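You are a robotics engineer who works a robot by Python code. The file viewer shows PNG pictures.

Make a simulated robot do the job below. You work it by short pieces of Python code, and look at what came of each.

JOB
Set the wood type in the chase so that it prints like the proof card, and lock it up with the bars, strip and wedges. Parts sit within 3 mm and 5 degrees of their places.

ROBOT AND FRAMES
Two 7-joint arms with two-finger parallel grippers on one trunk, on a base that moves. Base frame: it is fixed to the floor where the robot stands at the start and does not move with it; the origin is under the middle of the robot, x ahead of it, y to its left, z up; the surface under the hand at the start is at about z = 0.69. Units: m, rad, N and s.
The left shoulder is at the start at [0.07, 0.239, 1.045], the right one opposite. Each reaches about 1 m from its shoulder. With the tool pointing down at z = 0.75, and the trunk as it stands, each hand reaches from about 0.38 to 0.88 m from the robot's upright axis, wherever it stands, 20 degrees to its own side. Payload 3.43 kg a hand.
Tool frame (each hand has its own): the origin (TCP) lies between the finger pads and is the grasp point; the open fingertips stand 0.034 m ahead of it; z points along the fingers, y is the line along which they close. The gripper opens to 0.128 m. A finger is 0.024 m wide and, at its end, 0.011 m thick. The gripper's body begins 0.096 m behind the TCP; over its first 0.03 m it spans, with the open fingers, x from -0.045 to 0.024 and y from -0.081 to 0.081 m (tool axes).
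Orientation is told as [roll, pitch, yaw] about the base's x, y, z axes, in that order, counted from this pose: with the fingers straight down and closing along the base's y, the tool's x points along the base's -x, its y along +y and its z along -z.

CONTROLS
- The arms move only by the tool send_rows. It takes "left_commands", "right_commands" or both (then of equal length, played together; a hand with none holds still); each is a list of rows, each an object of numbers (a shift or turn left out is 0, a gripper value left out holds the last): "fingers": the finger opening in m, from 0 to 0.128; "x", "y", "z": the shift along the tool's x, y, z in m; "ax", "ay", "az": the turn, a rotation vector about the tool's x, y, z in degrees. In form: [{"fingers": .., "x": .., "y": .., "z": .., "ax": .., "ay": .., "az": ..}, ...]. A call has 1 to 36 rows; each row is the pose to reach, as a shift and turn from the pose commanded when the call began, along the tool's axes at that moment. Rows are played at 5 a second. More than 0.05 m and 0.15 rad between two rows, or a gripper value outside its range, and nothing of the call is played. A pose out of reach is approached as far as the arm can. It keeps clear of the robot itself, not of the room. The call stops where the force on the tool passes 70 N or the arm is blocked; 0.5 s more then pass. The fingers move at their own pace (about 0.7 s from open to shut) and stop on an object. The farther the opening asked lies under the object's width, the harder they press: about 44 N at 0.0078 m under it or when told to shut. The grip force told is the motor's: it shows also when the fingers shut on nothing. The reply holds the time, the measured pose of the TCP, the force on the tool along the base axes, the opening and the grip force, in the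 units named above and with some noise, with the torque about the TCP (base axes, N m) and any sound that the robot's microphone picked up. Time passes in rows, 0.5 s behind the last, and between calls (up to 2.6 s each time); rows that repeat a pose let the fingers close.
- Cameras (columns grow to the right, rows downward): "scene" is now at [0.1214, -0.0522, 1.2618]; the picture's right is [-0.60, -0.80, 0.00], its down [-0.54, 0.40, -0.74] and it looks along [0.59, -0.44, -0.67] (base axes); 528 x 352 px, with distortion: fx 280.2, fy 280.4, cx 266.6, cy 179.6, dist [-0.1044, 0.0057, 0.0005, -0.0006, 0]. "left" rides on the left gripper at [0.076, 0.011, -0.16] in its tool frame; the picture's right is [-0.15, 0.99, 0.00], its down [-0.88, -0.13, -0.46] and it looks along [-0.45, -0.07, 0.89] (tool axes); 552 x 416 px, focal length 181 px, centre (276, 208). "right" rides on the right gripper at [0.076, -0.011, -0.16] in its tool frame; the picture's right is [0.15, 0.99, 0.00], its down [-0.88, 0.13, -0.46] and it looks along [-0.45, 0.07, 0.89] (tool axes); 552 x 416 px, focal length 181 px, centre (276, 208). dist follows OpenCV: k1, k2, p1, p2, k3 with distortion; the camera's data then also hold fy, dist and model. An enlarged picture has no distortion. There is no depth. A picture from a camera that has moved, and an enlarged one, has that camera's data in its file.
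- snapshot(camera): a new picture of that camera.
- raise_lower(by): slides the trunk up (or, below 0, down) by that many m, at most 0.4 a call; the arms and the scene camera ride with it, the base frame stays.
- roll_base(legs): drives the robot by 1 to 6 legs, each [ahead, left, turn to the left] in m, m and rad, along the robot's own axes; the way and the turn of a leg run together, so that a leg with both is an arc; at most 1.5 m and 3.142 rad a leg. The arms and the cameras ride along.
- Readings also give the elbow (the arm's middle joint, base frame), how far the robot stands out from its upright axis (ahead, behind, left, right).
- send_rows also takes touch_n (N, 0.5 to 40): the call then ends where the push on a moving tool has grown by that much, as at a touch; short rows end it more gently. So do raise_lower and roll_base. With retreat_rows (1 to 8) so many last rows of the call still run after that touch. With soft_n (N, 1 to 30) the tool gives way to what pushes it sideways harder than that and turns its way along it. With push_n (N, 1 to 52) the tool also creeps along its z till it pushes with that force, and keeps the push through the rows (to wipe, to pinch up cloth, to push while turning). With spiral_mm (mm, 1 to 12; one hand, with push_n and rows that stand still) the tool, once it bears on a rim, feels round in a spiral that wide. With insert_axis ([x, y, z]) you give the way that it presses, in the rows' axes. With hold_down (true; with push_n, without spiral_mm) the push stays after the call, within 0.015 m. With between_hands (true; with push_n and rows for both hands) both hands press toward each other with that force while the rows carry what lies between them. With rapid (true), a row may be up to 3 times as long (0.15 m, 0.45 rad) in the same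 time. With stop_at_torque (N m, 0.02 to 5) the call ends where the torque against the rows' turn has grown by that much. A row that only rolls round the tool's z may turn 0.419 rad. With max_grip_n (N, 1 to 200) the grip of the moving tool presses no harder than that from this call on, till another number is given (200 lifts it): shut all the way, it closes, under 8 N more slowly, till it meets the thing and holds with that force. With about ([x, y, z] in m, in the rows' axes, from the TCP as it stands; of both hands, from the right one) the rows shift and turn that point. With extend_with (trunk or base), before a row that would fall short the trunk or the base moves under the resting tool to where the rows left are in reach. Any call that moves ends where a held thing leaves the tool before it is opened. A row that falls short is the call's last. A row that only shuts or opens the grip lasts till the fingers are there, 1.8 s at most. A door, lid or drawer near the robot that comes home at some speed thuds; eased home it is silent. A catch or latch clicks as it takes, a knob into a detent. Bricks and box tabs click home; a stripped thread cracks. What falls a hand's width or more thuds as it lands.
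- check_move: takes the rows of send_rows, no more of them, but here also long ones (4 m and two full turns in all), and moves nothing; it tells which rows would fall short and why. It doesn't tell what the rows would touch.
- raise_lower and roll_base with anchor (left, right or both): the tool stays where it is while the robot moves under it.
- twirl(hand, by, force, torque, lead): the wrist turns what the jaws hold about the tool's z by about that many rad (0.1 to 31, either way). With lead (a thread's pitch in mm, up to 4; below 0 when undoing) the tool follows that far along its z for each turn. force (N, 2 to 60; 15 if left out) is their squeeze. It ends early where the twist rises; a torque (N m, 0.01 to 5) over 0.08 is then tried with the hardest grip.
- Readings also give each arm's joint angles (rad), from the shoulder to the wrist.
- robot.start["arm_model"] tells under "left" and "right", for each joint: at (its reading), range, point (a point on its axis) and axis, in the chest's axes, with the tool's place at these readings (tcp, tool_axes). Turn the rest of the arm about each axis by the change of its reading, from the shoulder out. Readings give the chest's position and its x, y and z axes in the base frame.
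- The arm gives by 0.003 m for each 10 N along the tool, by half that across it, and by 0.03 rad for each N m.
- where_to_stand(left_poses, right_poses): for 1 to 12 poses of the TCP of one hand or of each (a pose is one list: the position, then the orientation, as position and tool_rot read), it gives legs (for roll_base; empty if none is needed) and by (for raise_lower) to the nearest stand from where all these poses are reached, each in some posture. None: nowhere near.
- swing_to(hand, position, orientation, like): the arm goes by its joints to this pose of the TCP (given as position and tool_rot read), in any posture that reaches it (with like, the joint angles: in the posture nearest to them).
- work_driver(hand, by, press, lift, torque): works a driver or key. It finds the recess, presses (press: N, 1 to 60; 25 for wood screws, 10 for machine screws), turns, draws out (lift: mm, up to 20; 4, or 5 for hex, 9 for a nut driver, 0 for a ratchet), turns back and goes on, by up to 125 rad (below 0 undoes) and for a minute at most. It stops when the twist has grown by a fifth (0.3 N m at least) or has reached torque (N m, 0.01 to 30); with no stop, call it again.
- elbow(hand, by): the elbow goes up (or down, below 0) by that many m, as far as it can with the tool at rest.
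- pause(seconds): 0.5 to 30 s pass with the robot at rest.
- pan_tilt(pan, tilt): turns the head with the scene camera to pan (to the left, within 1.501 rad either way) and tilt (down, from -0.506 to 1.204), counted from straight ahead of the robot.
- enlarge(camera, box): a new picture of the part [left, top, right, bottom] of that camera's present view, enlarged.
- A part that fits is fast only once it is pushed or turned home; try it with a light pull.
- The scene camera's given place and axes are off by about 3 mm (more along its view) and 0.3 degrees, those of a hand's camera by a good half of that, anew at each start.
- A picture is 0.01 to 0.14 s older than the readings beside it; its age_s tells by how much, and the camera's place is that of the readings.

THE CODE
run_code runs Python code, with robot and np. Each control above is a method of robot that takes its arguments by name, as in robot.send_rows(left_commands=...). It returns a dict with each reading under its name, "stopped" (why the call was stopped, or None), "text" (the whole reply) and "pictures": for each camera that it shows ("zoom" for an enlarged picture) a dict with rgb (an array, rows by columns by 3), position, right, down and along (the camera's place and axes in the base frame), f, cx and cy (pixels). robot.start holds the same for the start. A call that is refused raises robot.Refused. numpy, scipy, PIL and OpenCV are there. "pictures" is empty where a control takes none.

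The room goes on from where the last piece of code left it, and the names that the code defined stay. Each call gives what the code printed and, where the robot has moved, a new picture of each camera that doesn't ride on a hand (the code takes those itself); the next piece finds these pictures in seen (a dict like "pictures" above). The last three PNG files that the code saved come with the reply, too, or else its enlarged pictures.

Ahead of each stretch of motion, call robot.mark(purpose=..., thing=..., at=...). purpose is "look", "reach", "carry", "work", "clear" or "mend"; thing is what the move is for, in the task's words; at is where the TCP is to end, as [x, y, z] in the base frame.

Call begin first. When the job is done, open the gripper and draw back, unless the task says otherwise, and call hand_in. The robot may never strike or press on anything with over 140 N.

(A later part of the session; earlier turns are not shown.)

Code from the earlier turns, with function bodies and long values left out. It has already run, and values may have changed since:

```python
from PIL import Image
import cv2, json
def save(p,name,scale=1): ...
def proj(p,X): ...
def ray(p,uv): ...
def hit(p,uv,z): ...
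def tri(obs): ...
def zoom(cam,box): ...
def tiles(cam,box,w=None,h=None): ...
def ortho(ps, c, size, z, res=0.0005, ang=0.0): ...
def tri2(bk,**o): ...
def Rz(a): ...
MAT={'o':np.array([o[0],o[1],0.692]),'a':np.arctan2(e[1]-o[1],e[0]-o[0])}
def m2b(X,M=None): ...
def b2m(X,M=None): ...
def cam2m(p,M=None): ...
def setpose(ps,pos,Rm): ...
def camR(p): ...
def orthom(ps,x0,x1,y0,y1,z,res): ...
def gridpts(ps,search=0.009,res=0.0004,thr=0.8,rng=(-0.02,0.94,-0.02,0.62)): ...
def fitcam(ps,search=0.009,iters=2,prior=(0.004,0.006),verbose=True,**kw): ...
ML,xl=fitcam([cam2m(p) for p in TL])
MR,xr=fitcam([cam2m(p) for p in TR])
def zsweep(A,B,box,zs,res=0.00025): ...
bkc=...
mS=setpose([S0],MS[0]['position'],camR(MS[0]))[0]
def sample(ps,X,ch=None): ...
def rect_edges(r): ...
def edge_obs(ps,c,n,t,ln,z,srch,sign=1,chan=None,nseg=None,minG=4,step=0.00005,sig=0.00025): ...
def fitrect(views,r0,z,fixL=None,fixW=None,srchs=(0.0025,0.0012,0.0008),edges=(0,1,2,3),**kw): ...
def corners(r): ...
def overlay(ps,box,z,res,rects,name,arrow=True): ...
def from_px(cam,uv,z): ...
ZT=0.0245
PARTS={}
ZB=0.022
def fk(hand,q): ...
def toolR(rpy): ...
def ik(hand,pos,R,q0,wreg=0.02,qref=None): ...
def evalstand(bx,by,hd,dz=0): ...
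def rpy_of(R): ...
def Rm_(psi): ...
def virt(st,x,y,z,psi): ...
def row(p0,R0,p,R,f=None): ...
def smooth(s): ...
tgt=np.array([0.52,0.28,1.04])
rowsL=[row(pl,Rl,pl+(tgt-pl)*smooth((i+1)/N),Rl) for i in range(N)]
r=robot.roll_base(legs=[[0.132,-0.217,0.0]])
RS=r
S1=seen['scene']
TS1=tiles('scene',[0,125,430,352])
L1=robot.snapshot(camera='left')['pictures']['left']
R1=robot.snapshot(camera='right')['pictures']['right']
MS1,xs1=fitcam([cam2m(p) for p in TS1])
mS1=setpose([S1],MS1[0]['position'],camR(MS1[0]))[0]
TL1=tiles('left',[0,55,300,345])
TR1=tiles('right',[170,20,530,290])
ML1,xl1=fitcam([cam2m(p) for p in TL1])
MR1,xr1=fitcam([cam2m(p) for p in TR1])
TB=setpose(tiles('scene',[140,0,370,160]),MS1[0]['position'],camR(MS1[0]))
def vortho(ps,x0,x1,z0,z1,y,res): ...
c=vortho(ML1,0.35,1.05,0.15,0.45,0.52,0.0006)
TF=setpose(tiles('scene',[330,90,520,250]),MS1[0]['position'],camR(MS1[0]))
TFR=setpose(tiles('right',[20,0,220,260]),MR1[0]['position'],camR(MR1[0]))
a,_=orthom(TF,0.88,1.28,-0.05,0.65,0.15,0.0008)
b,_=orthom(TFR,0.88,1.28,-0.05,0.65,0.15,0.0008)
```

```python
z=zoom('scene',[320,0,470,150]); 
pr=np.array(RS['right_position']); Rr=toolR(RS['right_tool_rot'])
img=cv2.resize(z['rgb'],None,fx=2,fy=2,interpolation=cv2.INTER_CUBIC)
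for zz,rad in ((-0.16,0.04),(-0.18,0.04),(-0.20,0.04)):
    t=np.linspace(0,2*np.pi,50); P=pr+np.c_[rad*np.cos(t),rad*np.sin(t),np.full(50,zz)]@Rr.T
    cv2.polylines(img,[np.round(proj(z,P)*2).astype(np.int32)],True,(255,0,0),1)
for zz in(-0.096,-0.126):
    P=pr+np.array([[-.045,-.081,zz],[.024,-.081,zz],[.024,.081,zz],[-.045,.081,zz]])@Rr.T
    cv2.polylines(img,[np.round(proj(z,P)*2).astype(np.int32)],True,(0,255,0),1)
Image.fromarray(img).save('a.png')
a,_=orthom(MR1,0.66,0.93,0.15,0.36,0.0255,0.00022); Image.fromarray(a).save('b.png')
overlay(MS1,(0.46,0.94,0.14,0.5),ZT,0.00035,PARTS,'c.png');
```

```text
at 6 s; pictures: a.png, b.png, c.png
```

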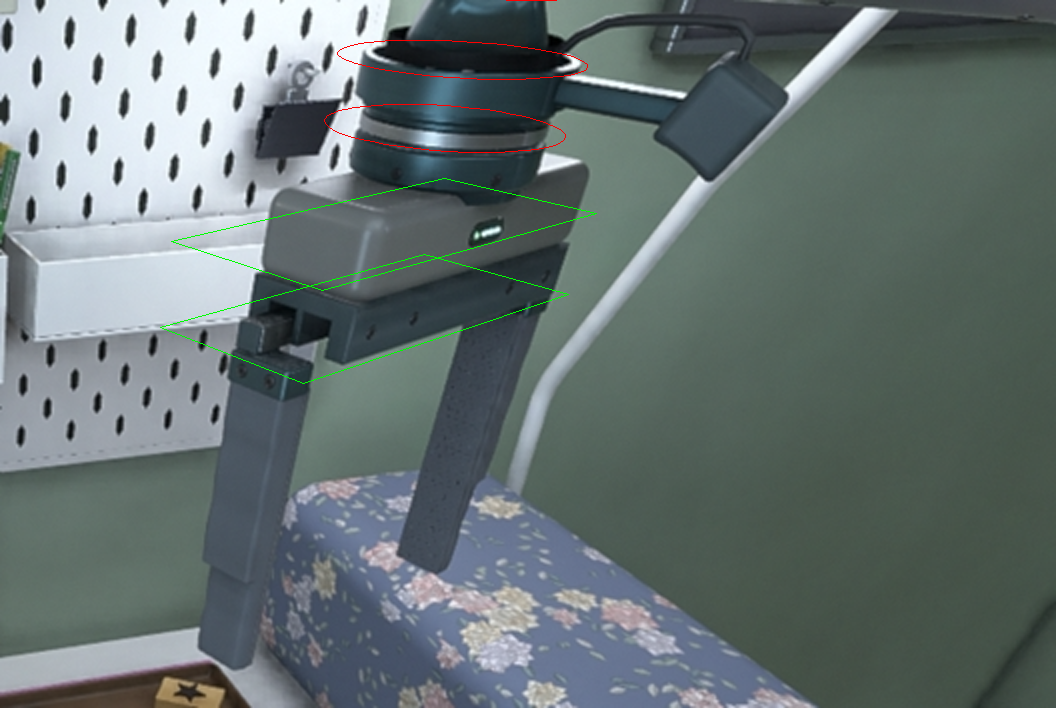

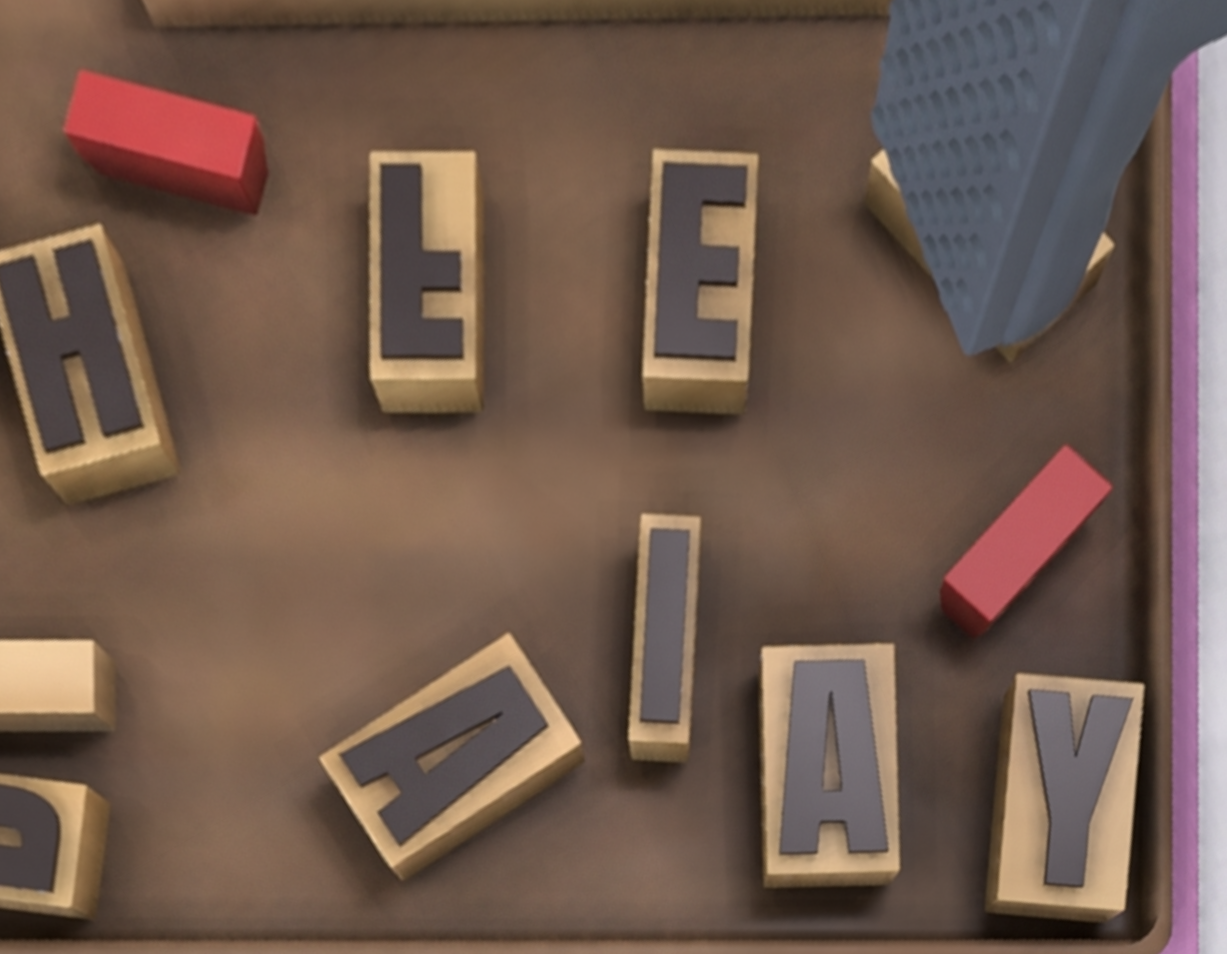

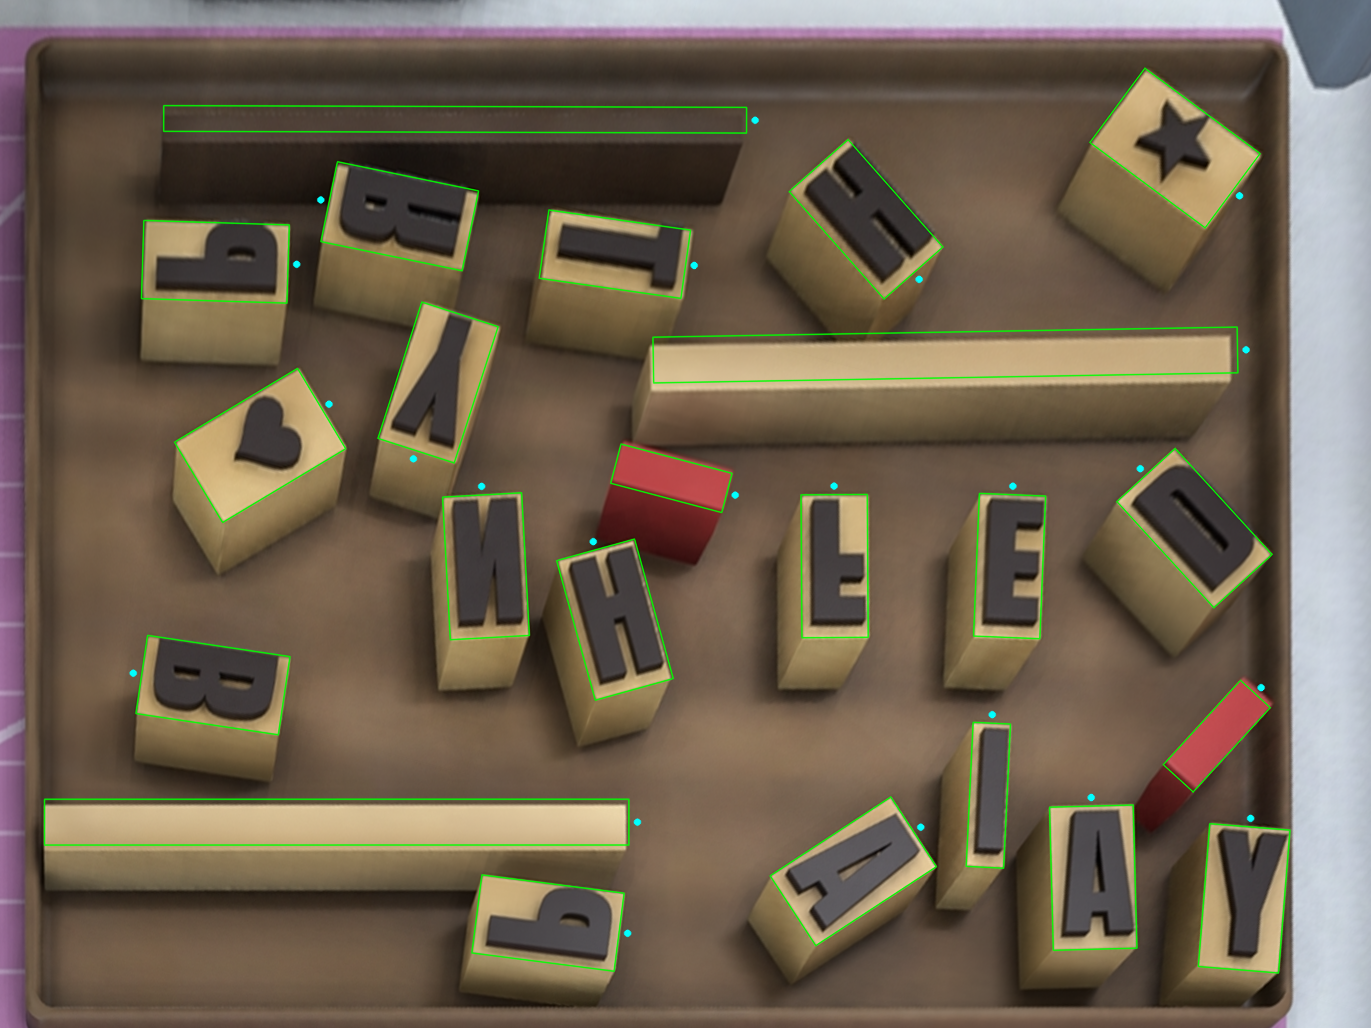

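```python
def glyph(ps,r,z=0.0272,res=0.00018):
    img,_=ortho(ps,r[:2],(0.038,0.056),z,res,r[2]); return img[:,::-1]
rows_=[]
order=['star','H1','A1','P1','P2','Y1','heart','B','I','R','T','H2','D','A2','Y2']
top=np.hstack([glyph(MS1,PARTS[k]) for k in order[:7]]+[glyph(MR1,PARTS['H1'])])
bot=np.hstack([glyph(MS1,PARTS[k]) for k in order[7:]])
Image.fromarray(np.vstack([top,bot])).save('a.png')
# card plane
TC=setpose(tiles('scene',[0,100,130,220]),MS1[0]['position'],camR(MS1[0]))
c_bl=hit(mS1,(46.5*1+0,218*0+90+677/4.425*1),0)
br=np.array([0.4203,0.3068,0.002]); bl=np.array([-0.0016,0.2863,0.002]); tr=np.array([0.4138,0.4666,0.257])
ex=(br-bl)/np.linalg.norm(br-bl); ey=tr-br; ey-=ex*(ey@ex); Hh=np.linalg.norm(ey); ey/=Hh
xs=np.arange(0,0.30,0.0003); ys=np.arange(Hh-0.04,0.08,-0.0003)
X=bl+xs[None,:,None]*ex+ys[:,None,None]*ey
Image.fromarray(sample(TC,X)[0].clip(0,255).astype(np.uint8)).save('b.png')
```

```text
at 6 s; pictures: a.png, b.png
```

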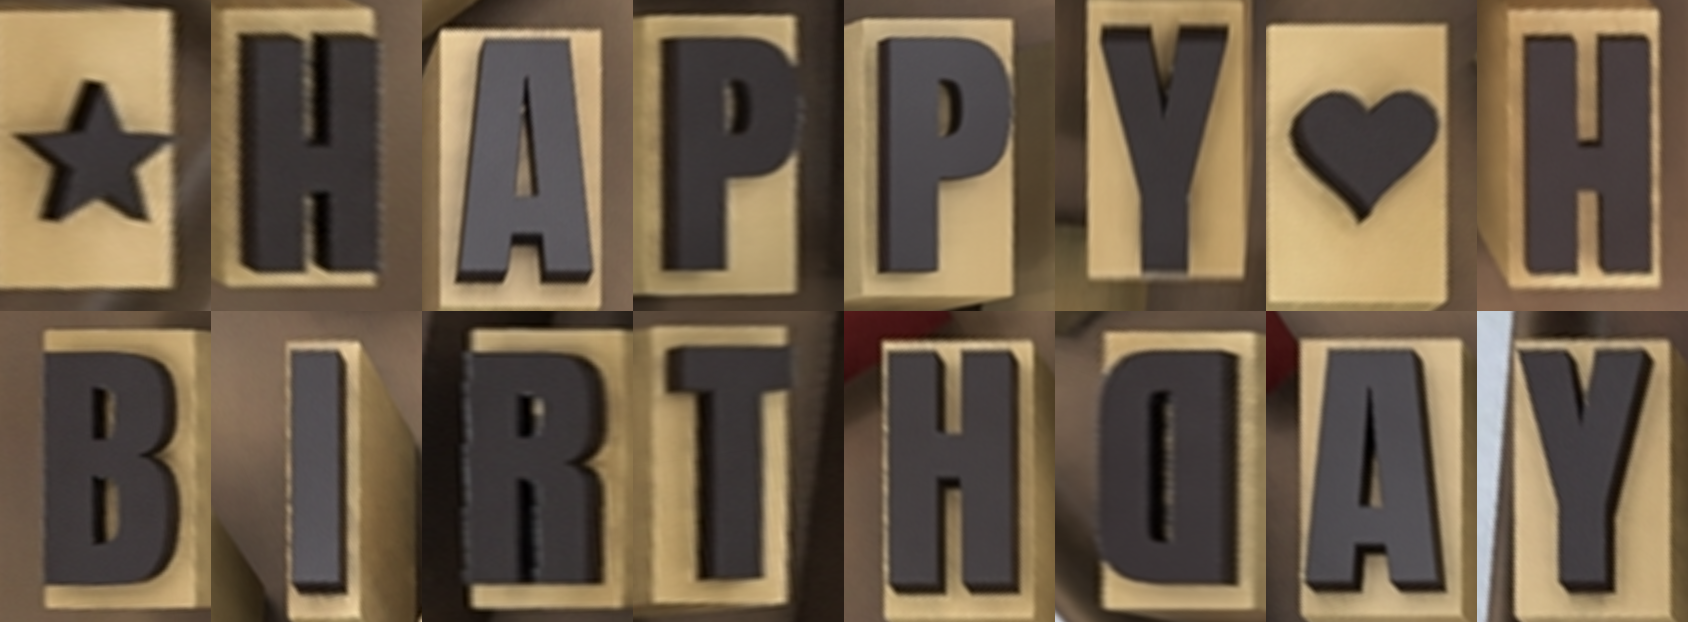

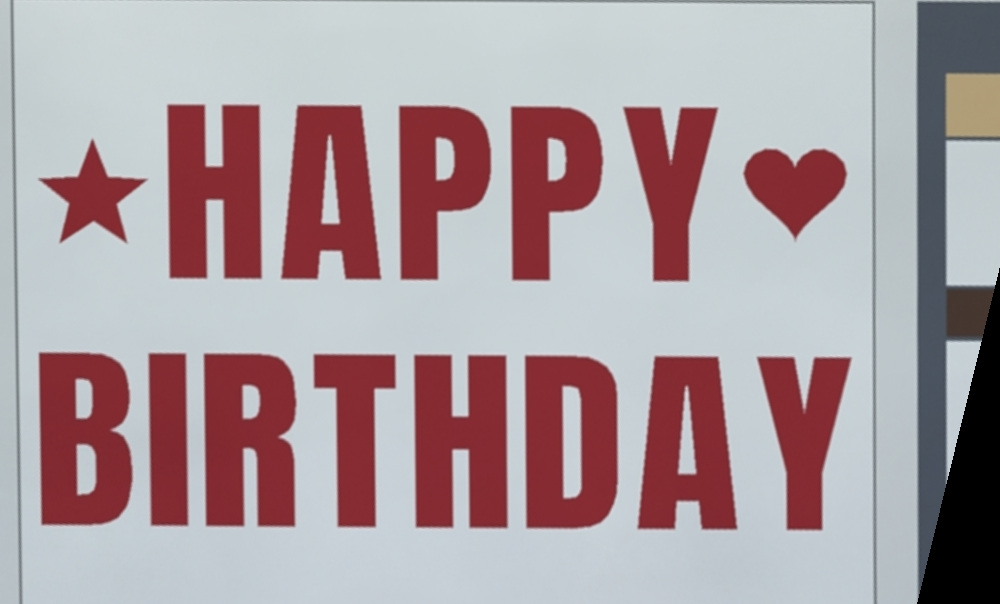

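```python
PARTS['D'][2]-=np.pi; PARTS['H1'][2]+=np.pi
print('outer',tri2(bkc,s=(854,1089),l=(852,1086),r=(857,1087)),tri2(bkc,s=(821,146),l=(817,142)))
print('inner',tri2(bkc,s=(788,1031),l=(786,1027),r=(792,1030)))
print('lug top',tri2(bkc,s=(752,908),l=(749,902),r=(760,904)),'bottom',tri2(bkc,s=(747,969),l=(724,932),r=(784,942)))
print('lug top',tri2(bkc,s=(739,509),l=(733,503),r=(747,506)),'bottom',tri2(bkc,s=(733,578),l=(711,543),r=(773,551)))
ZC=0.019
a,_=orthom(MS1,0.22,0.44,0.0,0.255,ZC,0.00022); b,bkc=orthom(ML1,0.22,0.44,0.0,0.255,ZC,0.00022); c,_=orthom(MR1,0.22,0.44,0.0,0.255,ZC,0.00022)
for im,n in((a,'a'),(b,'b'),(c,'c')): Image.fromarray(im).save(n+'.png')
```

```text
outer (array([0.4337, 0.0086, 0.0189]), [0.0, 0.0, 0.1]) (array([0.4255, 0.2457, 0.0181]), [0.1, 0.1])
inner (array([0.4172, 0.0232, 0.0187]), [0.1, 0.2, 0.3])
lug top (array([0.4085, 0.055 , 0.0176]), [0.2, 0.1, 0.2]) bottom (array([0.4086, 0.0494, 0.0063]), [0.2, 0.2, 0.3])
lug top (array([0.405 , 0.1554, 0.0171]), [0.3, 0.2, 0.3]) bottom (array([0.4054, 0.1499, 0.0058]), [0.4, 0.2, 0.2])
at 6 s; pictures: a.png, b.png, c.png
```

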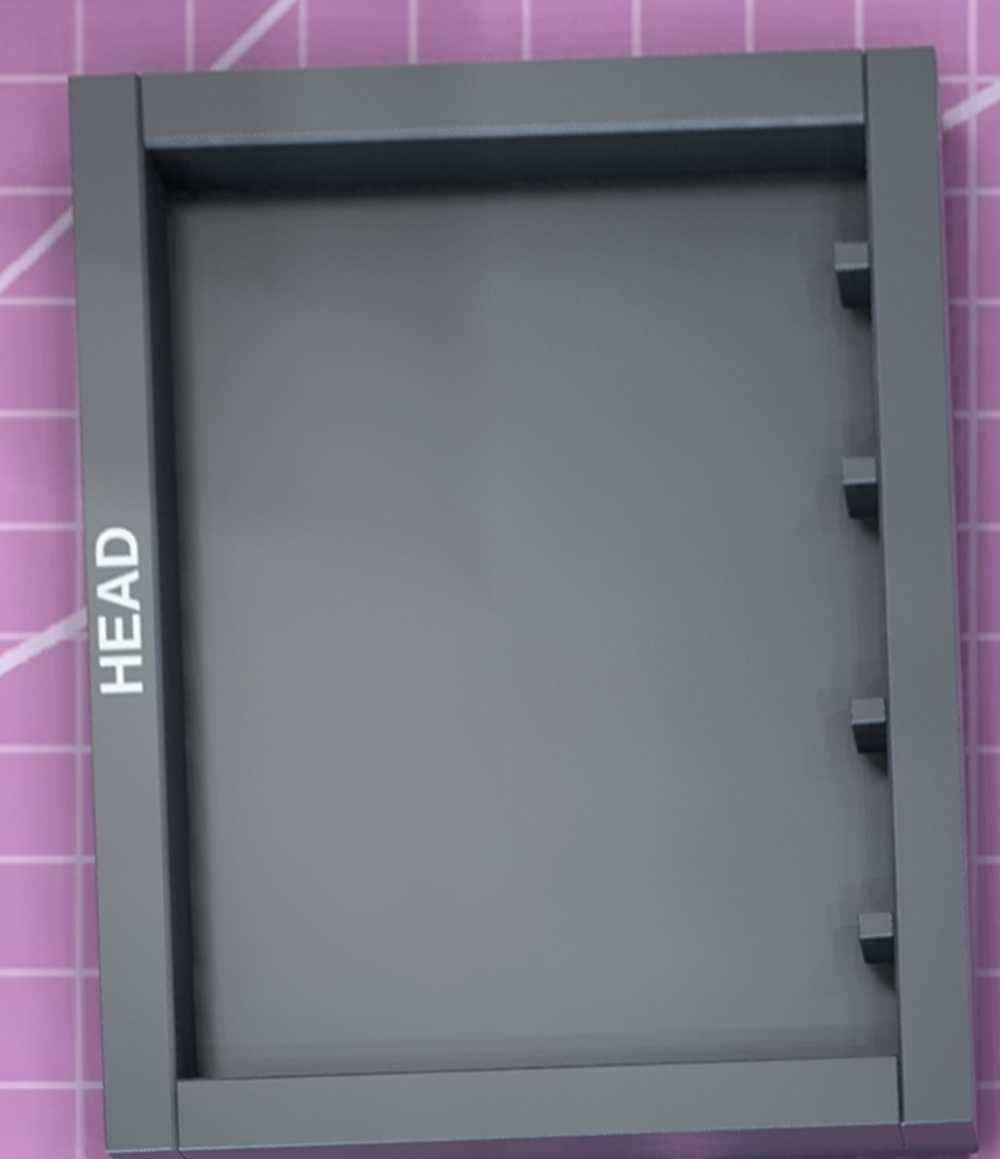

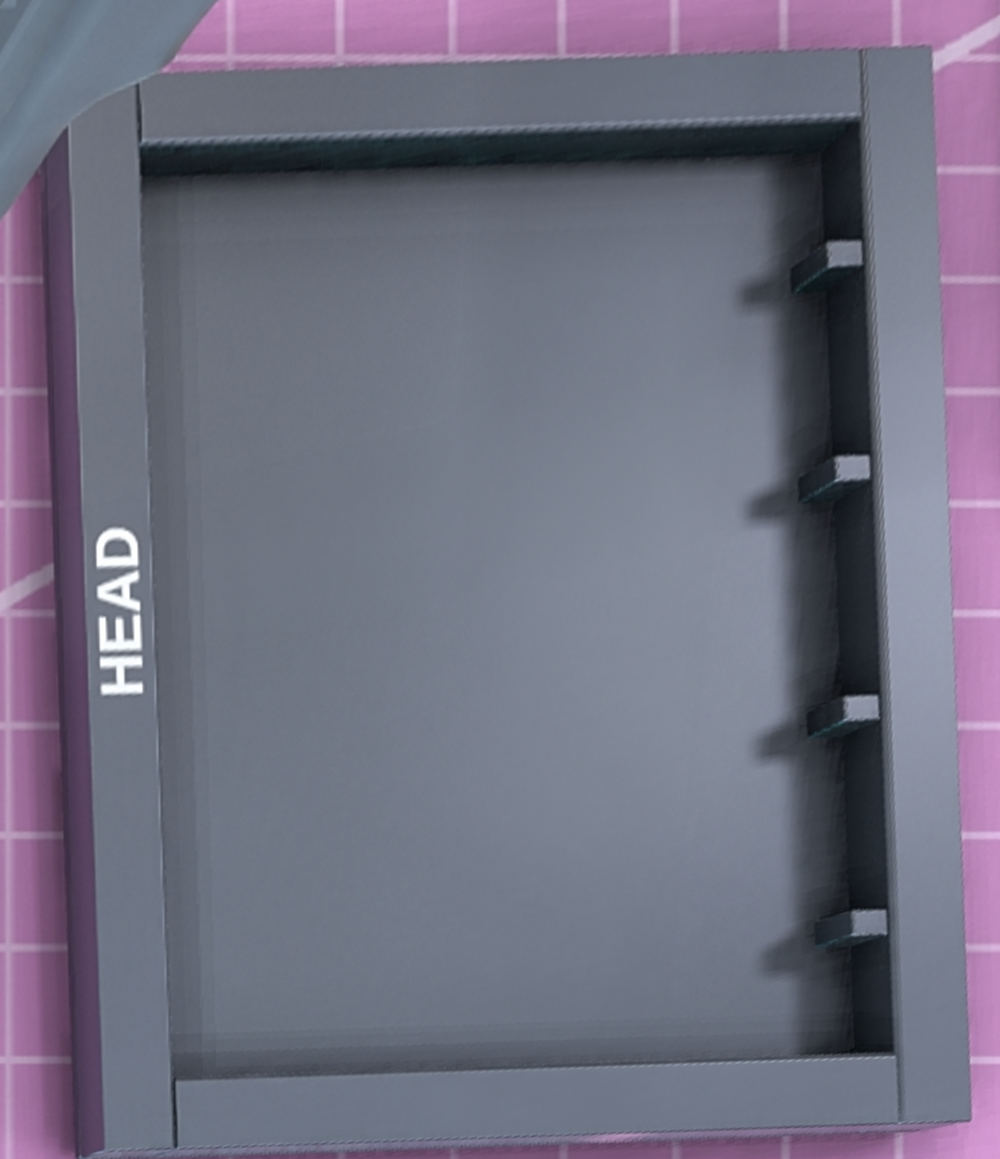

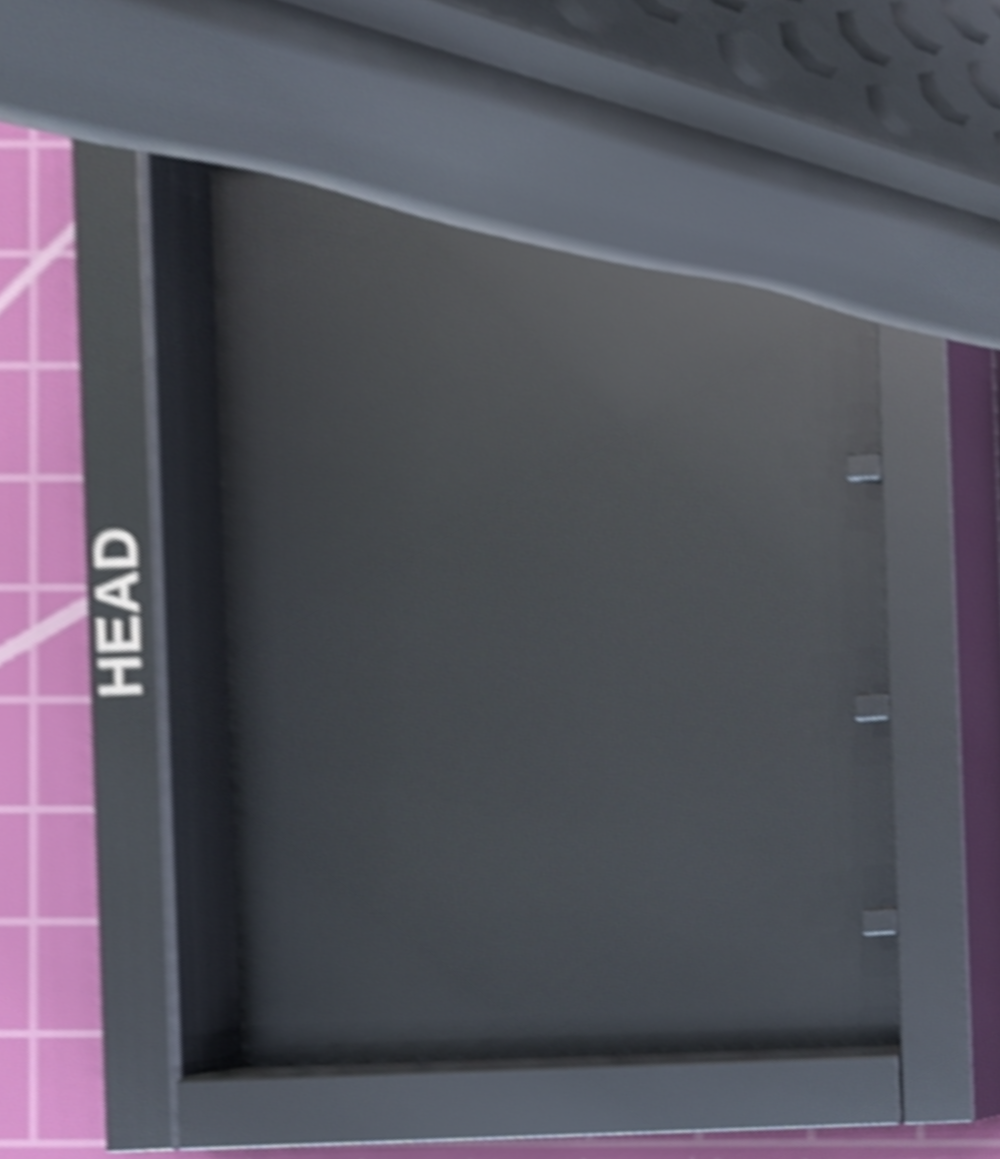

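```python
def crop(ps,X,half=0.03,size=420):
    best=None
    p=ps[0]; d=np.asarray(X)-p['position']; D=np.linalg.norm(d); d/=D
    rt=np.cross(d,[0,0,1.]); rt/=np.linalg.norm(rt); dn=np.cross(d,rt)
    t=np.linspace(-half,half,size); P=np.asarray(X)+t[None,:,None]*rt+t[:,None,None]*dn
    return sample(ps,P)[0].clip(0,255).astype(np.uint8)
ims=[np.hstack([crop(V,[*PARTS[k][:2],0.015]) for V in Vs]) for k,Vs in(('w1',(MS1,ML,MR1)),('w2',(MS1,MR,MR1)))]
Image.fromarray((255*(np.vstack(ims)/255.)**0.7).astype(np.uint8)).save('a.png')
a,_=orthom(MS1,0.50,0.74,0.44,0.48,ZB,0.0002); b,_=orthom(ML,0.50,0.74,0.44,0.48,ZB,0.0002); c,_=orthom(ML1,0.50,0.74,0.44,0.48,ZB,0.0002)
Image.fromarray((255*(np.vstack([a,b,c])/255.)**0.6).astype(np.uint8)).save('b.png')
for k,z,V in (('bar1',ZB,[MS1,ML]),('bar2',ZB,[MS1,ML])):
    for v in V: r,info=fitrect([v],PARTS[k],z); print(k,np.round(r[:2],4),round(np.degrees(r[2]),2),np.round(r[3:]*1000,2),info)
for k in order:
    if k in('star','D','P1','R'): continue
    r,info=fitrect([MR1],PARTS[k],ZT); print(k,np.round((r[:2]-PARTS[k][:2])*1000,2),round(np.degrees(r[2]),1),np.round(r[3:]*1000,2),info)
```

```text
bar1 [0.5776 0.2124] 0.02 [204.6   16.06] ([3, 3, 40, 40], 86)
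bar1 [0.5781 0.2123] 0.03 [204.64  15.95] ([3, 3, 40, 40], 86)
bar2 [0.7905 0.3756] 0.93 [204.    16.09] ([3, 3, 40, 40], 86)
bar2 [0.7908 0.3758] 0.99 [204.48  15.95] ([0, 3, 39, 37], 79)
H1 [0.87 1.14] 131.2 [50.27 27.43] ([5, 5, 10, 10], 30)
A1 [0.25 0.07] 33.3 [50.47 29.2 ] ([5, 5, 10, 10], 30)
P2 [ 0.26 -0.72] -7.4 [50.41 29.25] ([5, 5, 10, 9], 29)
Y1 [0.97 0.49] -108.0 [50.48 28.44] ([5, 5, 10, 10], 30)
heart [0.65 0.59] 30.9 [50.4  32.38] ([6, 6, 10, 10], 32)
B [ 0.41 -0.04] 171.4 [50.39 27.3 ] ([5, 5, 10, 10], 30)
I [0.32 0.28] 86.9 [50.1  13.33] ([3, 3, 10, 10], 26)
T [1.27 0.65] -8.1 [50.42 24.44] ([4, 4, 9, 10], 28)
H2 [1.34 0.62] 105.2 [50.31 30.01] ([6, 6, 10, 8], 31)
A2 [0.16 0.39] 91.4 [50.25 29.31] ([5, 5, 10, 10], 30)
Y2 [0.34 0.33] 85.1 [50.26 28.29] ([5, 5, 10, 10], 30)
at 6 s; pictures: a.png, b.png
```

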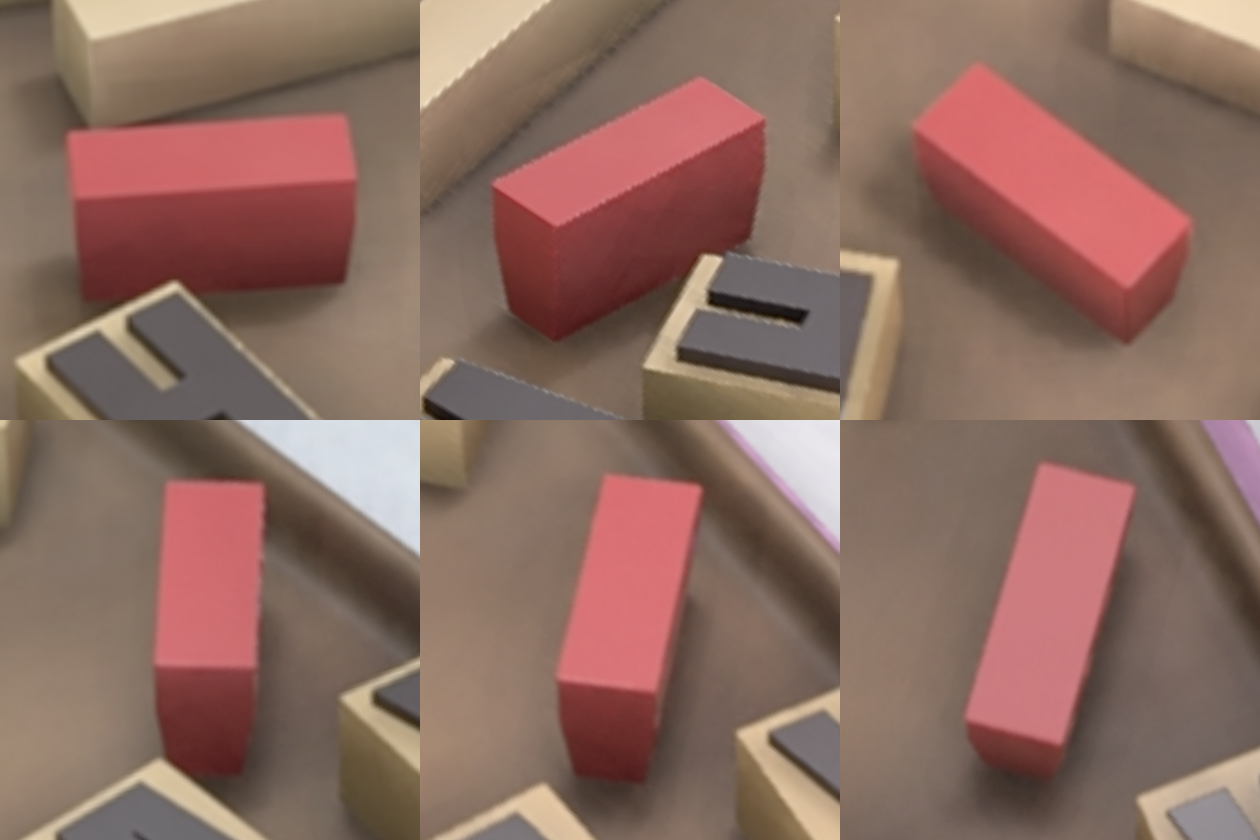

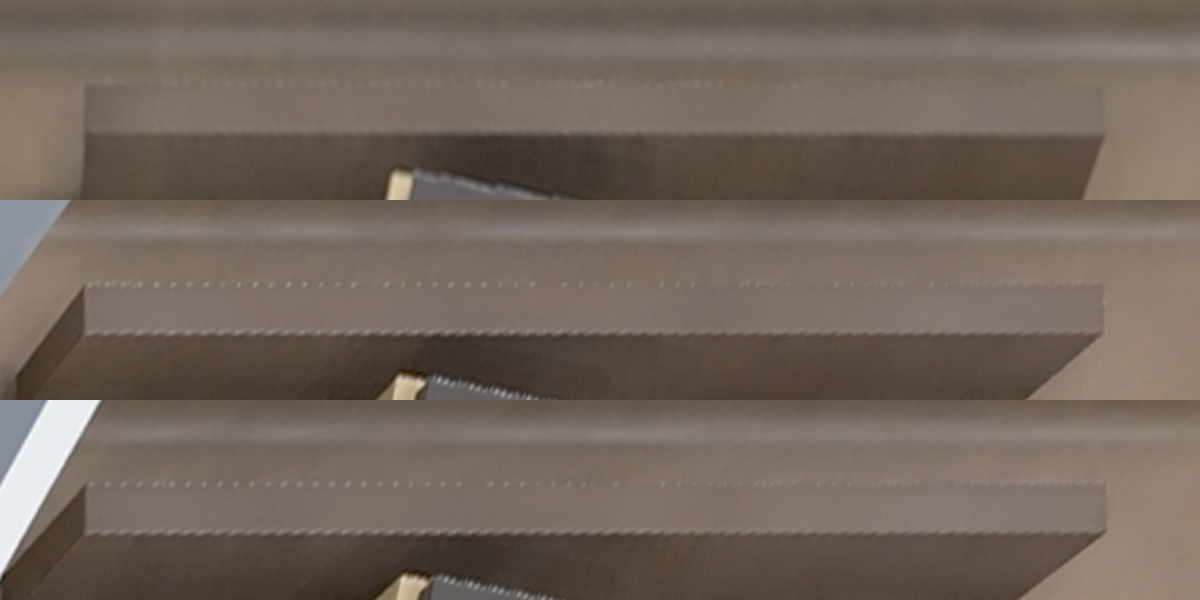

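```python
PARTS['strip']=np.array([0.619,0.4582,0.0,0.204,0.010])
# nominal camera in the tool frame, averaged over readings
cs=[];Rs=[]
for i in range(6):
    r=robot.snapshot(camera='right'); p=r['pictures']['right']
    if i==0: print(r['text'],r.keys())
    print(p['position'],p['along'])
pr=np.array(RS['right_position']); Rr=toolR(RS['right_tool_rot'])
print(Rr.T@(p['position']-pr),'\n',Rr.T@camR(p))
```

```text
taken dict_keys(['stopped', 'text', 'taken', 'pictures'])
[ 0.448  -0.6857  1.1759] [ 0.4488  0.0721 -0.8907]
[ 0.448  -0.6857  1.1759] [ 0.4488  0.0721 -0.8907]
[ 0.448  -0.6857  1.1759] [ 0.4488  0.0721 -0.8907]
[ 0.448  -0.6857  1.1759] [ 0.4488  0.0721 -0.8907]
[ 0.448  -0.6857  1.1759] [ 0.4488  0.0721 -0.8907]
[ 0.448  -0.6857  1.1759] [ 0.4488  0.0721 -0.8907]
[ 0.0760244  -0.00990603 -0.15976496] 
 [[ 0.14797089 -0.88064581 -0.45011499]
 [ 0.9890063   0.13263625  0.06584437]
 [ 0.001804   -0.45485397  0.89052083]]
at 6 s; pictures: none, as the robot has not moved
```

```python
tl=np.radians(27.1); yw=np.radians(8.4)
CAMR=np.stack([[np.sin(yw),np.cos(yw),0],[-np.cos(tl)*np.cos(yw),np.cos(tl)*np.sin(yw),-np.sin(tl)],[-np.sin(tl)*np.cos(yw),np.sin(tl)*np.sin(yw),np.cos(tl)]],1)
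CAMP=np.array([0.0757,-0.0112,-0.1595]); print(CAMR,np.linalg.det(CAMR))
def intool(p,pos=None,Rm=None): return setpose([p],CAMP if pos is None else pos,CAMR if Rm is None else Rm)[0]
def finger_view(w,pos=None,Rm=None,draw=True):
    ims=[];zs=[]
    for s in(-1,1):
        c=proj(intool(R1),[0,s*(w/2+0.002),0.02]); z=zoom('right',[c[0]-46,c[1]-35,c[0]+46,c[1]+34]); zs.append(z)
        zt=intool(z,pos,Rm); img=cv2.resize(z['rgb'],None,fx=1.3,fy=1.3,interpolation=cv2.INTER_CUBIC)
        for P in ([[.012,s*w/2,0],[.012,s*w/2,.034],[-.012,s*w/2,.034],[-.012,s*w/2,0]],[[.012,s*w/2,.034],[.012,s*(w/2+.011),.034],[.012,s*(w/2+.011),0]]):
            if draw: cv2.polylines(img,[np.round((proj(zt,P)*1.3-0.5)*16).astype(np.int32)],False,(255,0,0),1,cv2.LINE_AA,4)
        ims.append(img)
    return np.hstack(ims),zs
im,FZ128=finger_view(0.128); Image.fromarray(im).save('a.png')
```

```text
[[ 0.14608303 -0.8806629  -0.45065797]
 [ 0.98927233  0.13004498  0.06654738]
 [ 0.         -0.45554491  0.8902128 ]] 1.0000000000000002
at 6 s; pictures: a.png
```

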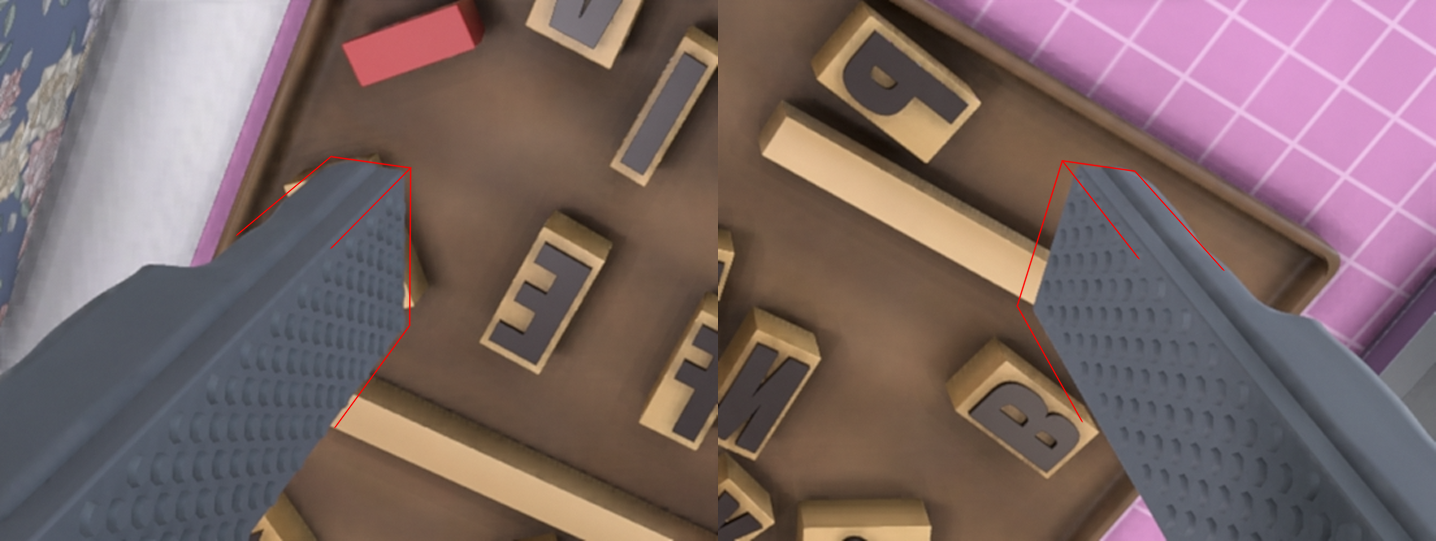

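```python
CH=np.array(RS['chest position']); CHR=np.array(RS['chest axes']).T
def ikm(P,psi,q0,**kw):
    Rb_=Rz(MAT['a'])@Rm_(np.radians(psi)); return ik('right',CHR.T@(m2b(P)-CH),CHR.T@Rb_,q0,**kw)
def fkm(q):
    p,R,pts=fk('right',q); return b2m(CHR@p+CH),Rz(-MAT['a'])@CHR@R,b2m(pts@CHR.T+CH)
qn=np.array(RS['right_joint angles']); print('now',fkm(qn)[0],b2m(RS['right_position']))
for P in ((0.80,0.30,0.20),(0.85,0.39,0.15),(0.871,0.448,0.085)):
    q,e=ikm(P,-126.5,np.array([1.5,0.9,-1.6,1.5,-1.6,1.5,-2.0])); print(P,np.round(q,2),e)
    for s in np.linspace(0,1,7):
        p,R,pts=fkm(qn+(q-qn)*s); print('    ',np.round(p,3),'tilt',round(np.degrees(np.arccos(-R[2,2]))),'wrist',np.round(pts[5],2),'elbow',np.round(pts[3],2))
def rdist(A,B):
    def sd(p,a,b):
        t=np.clip((p-a)@(b-a)/((b-a)@(b-a)),0,1); return np.linalg.norm(p-a-t*(b-a))
    if cv2.intersectConvexConvex(A.astype(np.float32)*1000,B.astype(np.float32)*1000)[0]>0: return -1e-3
    return min(min(sd(p,Y[i],Y[(i+1)%4]) for p in X for i in range(4)) for X,Y in((A,B),(B,A)))
def fingers_at(c,a,w):
    u=np.array([np.cos(a),np.sin(a)]); return [corners([*(np.array(c)+s*u*(w/2+0.0055)),a,0.011,0.024]) for s in(1,-1)]
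left_=dict(PARTS)
for k in ['star','H1','A1','P1','P2','Y1','heart','B','I','R','T','H2','D','A2','Y2']:
    r=left_.pop(k); d=sorted((round(1000*min(rdist(F,corners(o)) for F in fingers_at(r[:2],r[2],0.058)),1),n) for n,o in left_.items()); print(k,d[:2])
```

```text
now [0.76685714 0.15507456 0.32752739] [0.76658337 0.15979343 0.3241    ]
(0.8, 0.3, 0.2) [ 1.69  1.36 -1.48  1.77 -1.5   1.76 -1.71] 8.333429377312766e-06
code26:11: RuntimeWarning: invalid value encountered in arccos
  p,R,pts=fkm(qn+(q-qn)*s); print('    ',np.round(p,3),'tilt',round(np.degrees(np.arccos(-R[2,2]))),'wrist',np.round(pts[5],2),'elbow',np.round(pts[3],2))
Traceback (most recent call last):
  File "code26", line 11, in <module>
    p,R,pts=fkm(qn+(q-qn)*s); print('    ',np.round(p,3),'tilt',round(np.degrees(np.arccos(-R[2,2]))),'wrist',np.round(pts[5],2),'elbow',np.round(pts[3],2))
                                                                ~~~~~^^^^^^^^^^^^^^^^^^^^^^^^^^^^^^^^
ValueError: cannot convert float NaN to integer
at 6 s; pictures: none, as the robot has not moved
```

```python
for P in ((0.80,0.30,0.20),(0.85,0.39,0.15),(0.871,0.448,0.085)):
    q,e=ikm(P,-126.5,np.array([1.5,0.9,-1.6,1.5,-1.6,1.5,-2.0])); print(P,np.round(q,2),e)
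    for s in np.linspace(0,1,7):
        p,R,pts=fkm(qn+(q-qn)*s); print('    ',np.round(p,3),'tilt',round(np.degrees(np.arccos(min(1,-R[2,2])))),'wrist',np.round(pts[5],2),'elbow',np.round(pts[3],2))
def rdist(A,B):
    def sd(p,a,b):
        t=np.clip((p-a)@(b-a)/((b-a)@(b-a)),0,1); return np.linalg.norm(p-a-t*(b-a))
    if cv2.intersectConvexConvex(A.astype(np.float32)*1000,B.astype(np.float32)*1000)[0]>0: return -1e-3
    return min(min(sd(p,Y[i],Y[(i+1)%4]) for p in X for i in range(4)) for X,Y in((A,B),(B,A)))
def fingers_at(c,a,w):
    u=np.array([np.cos(a),np.sin(a)]); return [corners([*(np.array(c)+s*u*(w/2+0.0055)),a,0.011,0.024]) for s in(1,-1)]
left_=dict(PARTS)
for k in ['star','H1','A1','P1','P2','Y1','heart','B','I','R','T','H2','D','A2','Y2']:
    r=left_.pop(k); d=sorted((round(1000*min(rdist(F,corners(o)) for F in fingers_at(r[:2],r[2],0.058)),1),n) for n,o in left_.items()); print(k,d[:2])
a,_=orthom(MS1,0.84,0.94,0.13,0.5,0.014,0.0004); b,_=orthom(MR1,0.84,0.94,0.13,0.5,0.014,0.0004); c,_=orthom(MR,0.84,0.94,0.13,0.5,0.014,0.0004); d,_=orthom(ML,0.84,0.94,0.13,0.5,0.014,0.0004)
Image.fromarray(np.hstack([a,b,c,d])).save('a.png')
```

```text
(0.8, 0.3, 0.2) [ 1.69  1.36 -1.48  1.77 -1.5   1.76 -1.71] 8.333429377312766e-06
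     [0.767 0.155 0.328] tilt 0 wrist [0.77 0.15 0.56] elbow [ 1.03 -0.06  0.54]
     [0.817 0.17  0.305] tilt 4 wrist [0.83 0.17 0.54] elbow [ 1.06 -0.08  0.49]
     [0.844 0.186 0.271] tilt 8 wrist [0.88 0.18 0.5 ] elbow [ 1.07 -0.08  0.43]
     [0.849 0.207 0.234] tilt 10 wrist [0.89 0.21 0.47] elbow [ 1.07 -0.06  0.39]
     [0.836 0.235 0.206] tilt 10 wrist [0.87 0.24 0.44] elbow [ 1.06 -0.03  0.36]
     [0.816 0.266 0.193] tilt 6 wrist [0.84 0.27 0.43] elbow [1.04 0.01 0.35]
     [0.8 0.3 0.2] tilt 0 wrist [0.8  0.3  0.44] elbow [1.01 0.05 0.37]
(0.85, 0.39, 0.15) [ 1.62  1.25 -1.55  1.39 -1.57  1.64 -2.  ] 3.084458162561901e-06
     [0.767 0.155 0.328] tilt 0 wrist [0.77 0.15 0.56] elbow [ 1.03 -0.06  0.54]
     [0.825 0.19  0.303] tilt 6 wrist [0.85 0.18 0.54] elbow [ 1.06 -0.08  0.48]
     [0.863 0.223 0.259] tilt 11 wrist [0.91 0.22 0.49] elbow [ 1.07 -0.07  0.42]
     [0.876 0.259 0.208] tilt 13 wrist [0.93 0.26 0.44] elbow [ 1.07 -0.05  0.37]
     [0.869 0.299 0.165] tilt 13 wrist [0.92 0.3  0.4 ] elbow [ 1.05 -0.01  0.34]
     [0.855 0.343 0.143] tilt 8 wrist [0.89 0.35 0.38] elbow [1.02 0.04 0.34]
     [0.85 0.39 0.15] tilt 0 wrist [0.85 0.39 0.39] elbow [0.98 0.08 0.36]
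(0.871, 0.448, 0.085) [ 1.52  1.12 -1.58  1.06 -1.56  1.51 -2.19] 8.624803623122218e-06
     [0.767 0.155 0.328] tilt 0 wrist [0.77 0.15 0.56] elbow [ 1.03 -0.06  0.54]
     [0.829 0.207 0.296] tilt 9 wrist [0.86 0.2  0.53] elbow [ 1.06 -0.07  0.47]
     [0.873 0.253 0.239] tilt 15 wrist [0.93 0.24 0.47] elbow [ 1.07 -0.06  0.41]
     [0.888 0.298 0.17 ] tilt 18 wrist [0.96 0.29 0.4 ] elbow [ 1.06 -0.03  0.35]
     [0.882 0.344 0.11 ] tilt 16 wrist [0.95 0.35 0.34] elbow [1.03 0.02 0.32]
     [0.87  0.393 0.076] tilt 10 wrist [0.91 0.4  0.31] elbow [0.99 0.07 0.32]
     [0.871 0.448 0.085] tilt 0 wrist [0.87 0.45 0.32] elbow [0.94 0.12 0.34]
star [(29.4, 'bar2'), (63.7, 'H1')]
H1 [(1.7, 'bar2'), (10.2, 'strip')]
A1 [(-1.0, 'I'), (28.9, 'A2')]
P1 [(-1.0, 'R'), (24.4, 'heart')]
P2 [(10.3, 'bar1'), (71.2, 'H2')]
Y1 [(-1.0, 'R'), (1.8, 'N')]
heart [(36.7, 'N'), (36.9, 'B')]
B [(22.2, 'bar1'), (42.9, 'N')]
I [(11.5, 'A2'), (15.4, 'E')]
R [(9.0, 'strip'), (10.7, 'T')]
T [(11.1, 'bar2'), (24.6, 'strip')]
H2 [(5.2, 'w1'), (9.9, 'N')]
D [(15.8, 'w2'), (16.1, 'bar2')]
A2 [(13.6, 'w2'), (23.9, 'Y2')]
Y2 [(4.3, 'w2'), (80.3, 'E')]
at 6 s; pictures: a.png
```

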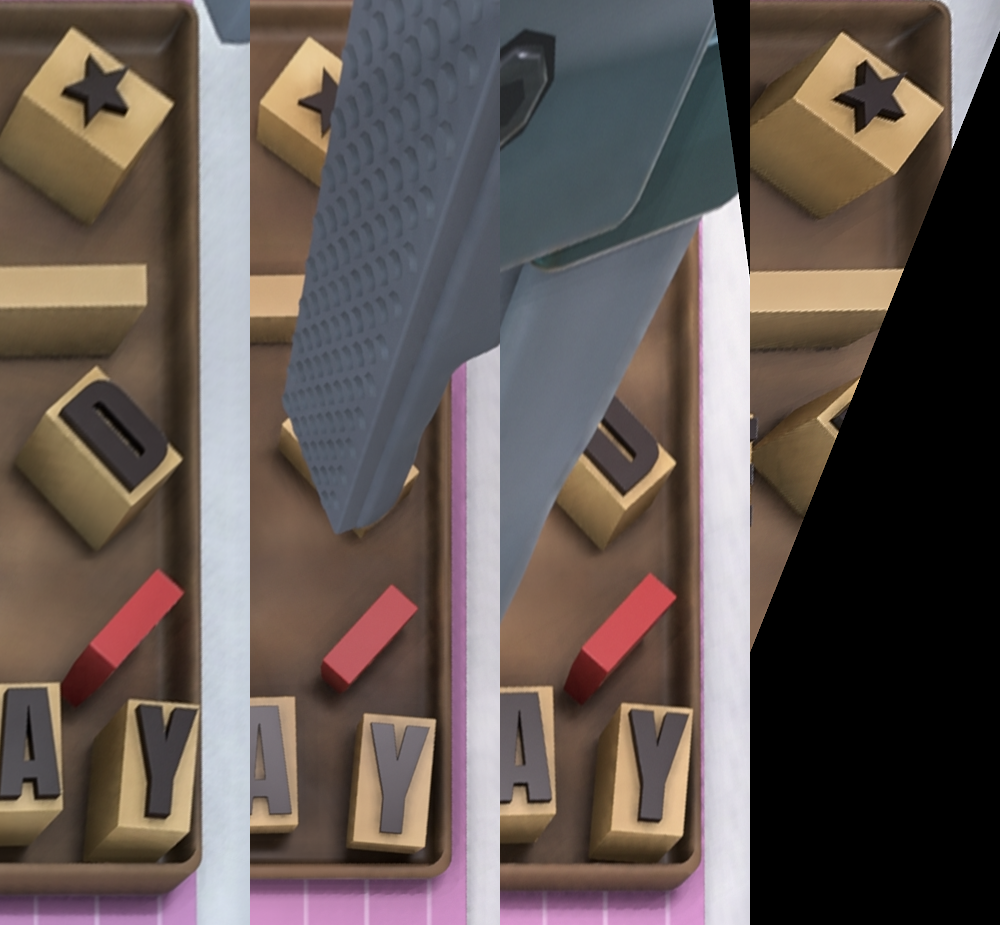

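```python
P=(0.565,0.33,0.135); psi0=np.degrees(PARTS['heart'][2])-90
qs,e=ikm(P,psi0,np.array([1.7,0.9,-1.8,1.7,-1.6,1.4,-2.4])); print(np.round(qs,2),e)
for s in np.linspace(0,1,9):
    p,R,pts=fkm(qn+(qs-qn)*s); print('    ',np.round(p,3),'tilt',round(np.degrees(np.arccos(min(1,-R[2,2])))),'wrist',np.round(pts[5],2),'elbow',np.round(pts[3],2))
for P_,ps_ in(((0.30,0.04,0.055),-268),((0.30,0.04,0.055),-88),((0.895,0.186,0.05),-184),((0.535,0.40,0.05),-92),((0.41,0.07,0.055),-88)):
    q,e=ikm(P_,ps_,qs+np.r_[0,0,0,0,0,0,-np.radians(ps_-psi0)]); print(P_,ps_,np.round(q,2),round(e,4),np.round(fkm(q)[2][3],2))
```

```text
[ 1.74  0.89 -1.77  1.7  -1.47  1.49 -2.52] 1.4050353562371625e-06
     [0.767 0.155 0.328] tilt 0 wrist [0.77 0.15 0.56] elbow [ 1.03 -0.06  0.54]
     [0.797 0.172 0.29 ] tilt 7 wrist [0.83 0.17 0.52] elbow [ 1.06 -0.07  0.48]
     [0.801 0.19  0.244] tilt 14 wrist [0.86 0.2  0.47] elbow [ 1.07 -0.06  0.42]
     [0.78  0.211 0.197] tilt 19 wrist [0.86 0.23 0.42] elbow [ 1.06 -0.03  0.36]
     [0.738 0.233 0.158] tilt 22 wrist [0.82 0.26 0.38] elbow [1.04 0.01 0.32]
     [0.685 0.255 0.132] tilt 22 wrist [0.77 0.29 0.35] elbow [1.   0.05 0.31]
     [0.633 0.276 0.118] tilt 18 wrist [0.7  0.31 0.34] elbow [0.96 0.1  0.31]
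     [0.59  0.3   0.119] tilt 11 wrist [0.63 0.33 0.35] elbow [0.91 0.14 0.34]
     [0.565 0.33  0.135] tilt 0 wrist [0.56 0.33 0.37] elbow [0.86 0.17 0.4 ]
(0.3, 0.04, 0.055) -268 [ 1.59  0.25 -1.77  2.05 -1.65  1.39  2.15] 0.0 [0.59 0.2  0.35]
(0.3, 0.04, 0.055) -88 [ 1.59  0.25 -1.77  2.05 -1.65  1.39 -0.99] 0.0 [0.59 0.2  0.35]
(0.895, 0.186, 0.05) -184 [ 1.65  1.71 -1.84  2.03 -1.66  1.41 -0.8 ] 0.0 [ 1.08 -0.09  0.34]
(0.535, 0.4, 0.05) -92 [ 1.59  0.73 -1.8   1.37 -1.51  1.37 -2.1 ] 0.0 [0.8  0.19 0.35]
(0.41, 0.07, 0.055) -88 [ 1.59  0.53 -1.79  2.26 -1.69  1.39 -1.07] 0.0 [0.71 0.21 0.35]
at 6 s; pictures: none, as the robot has not moved
```

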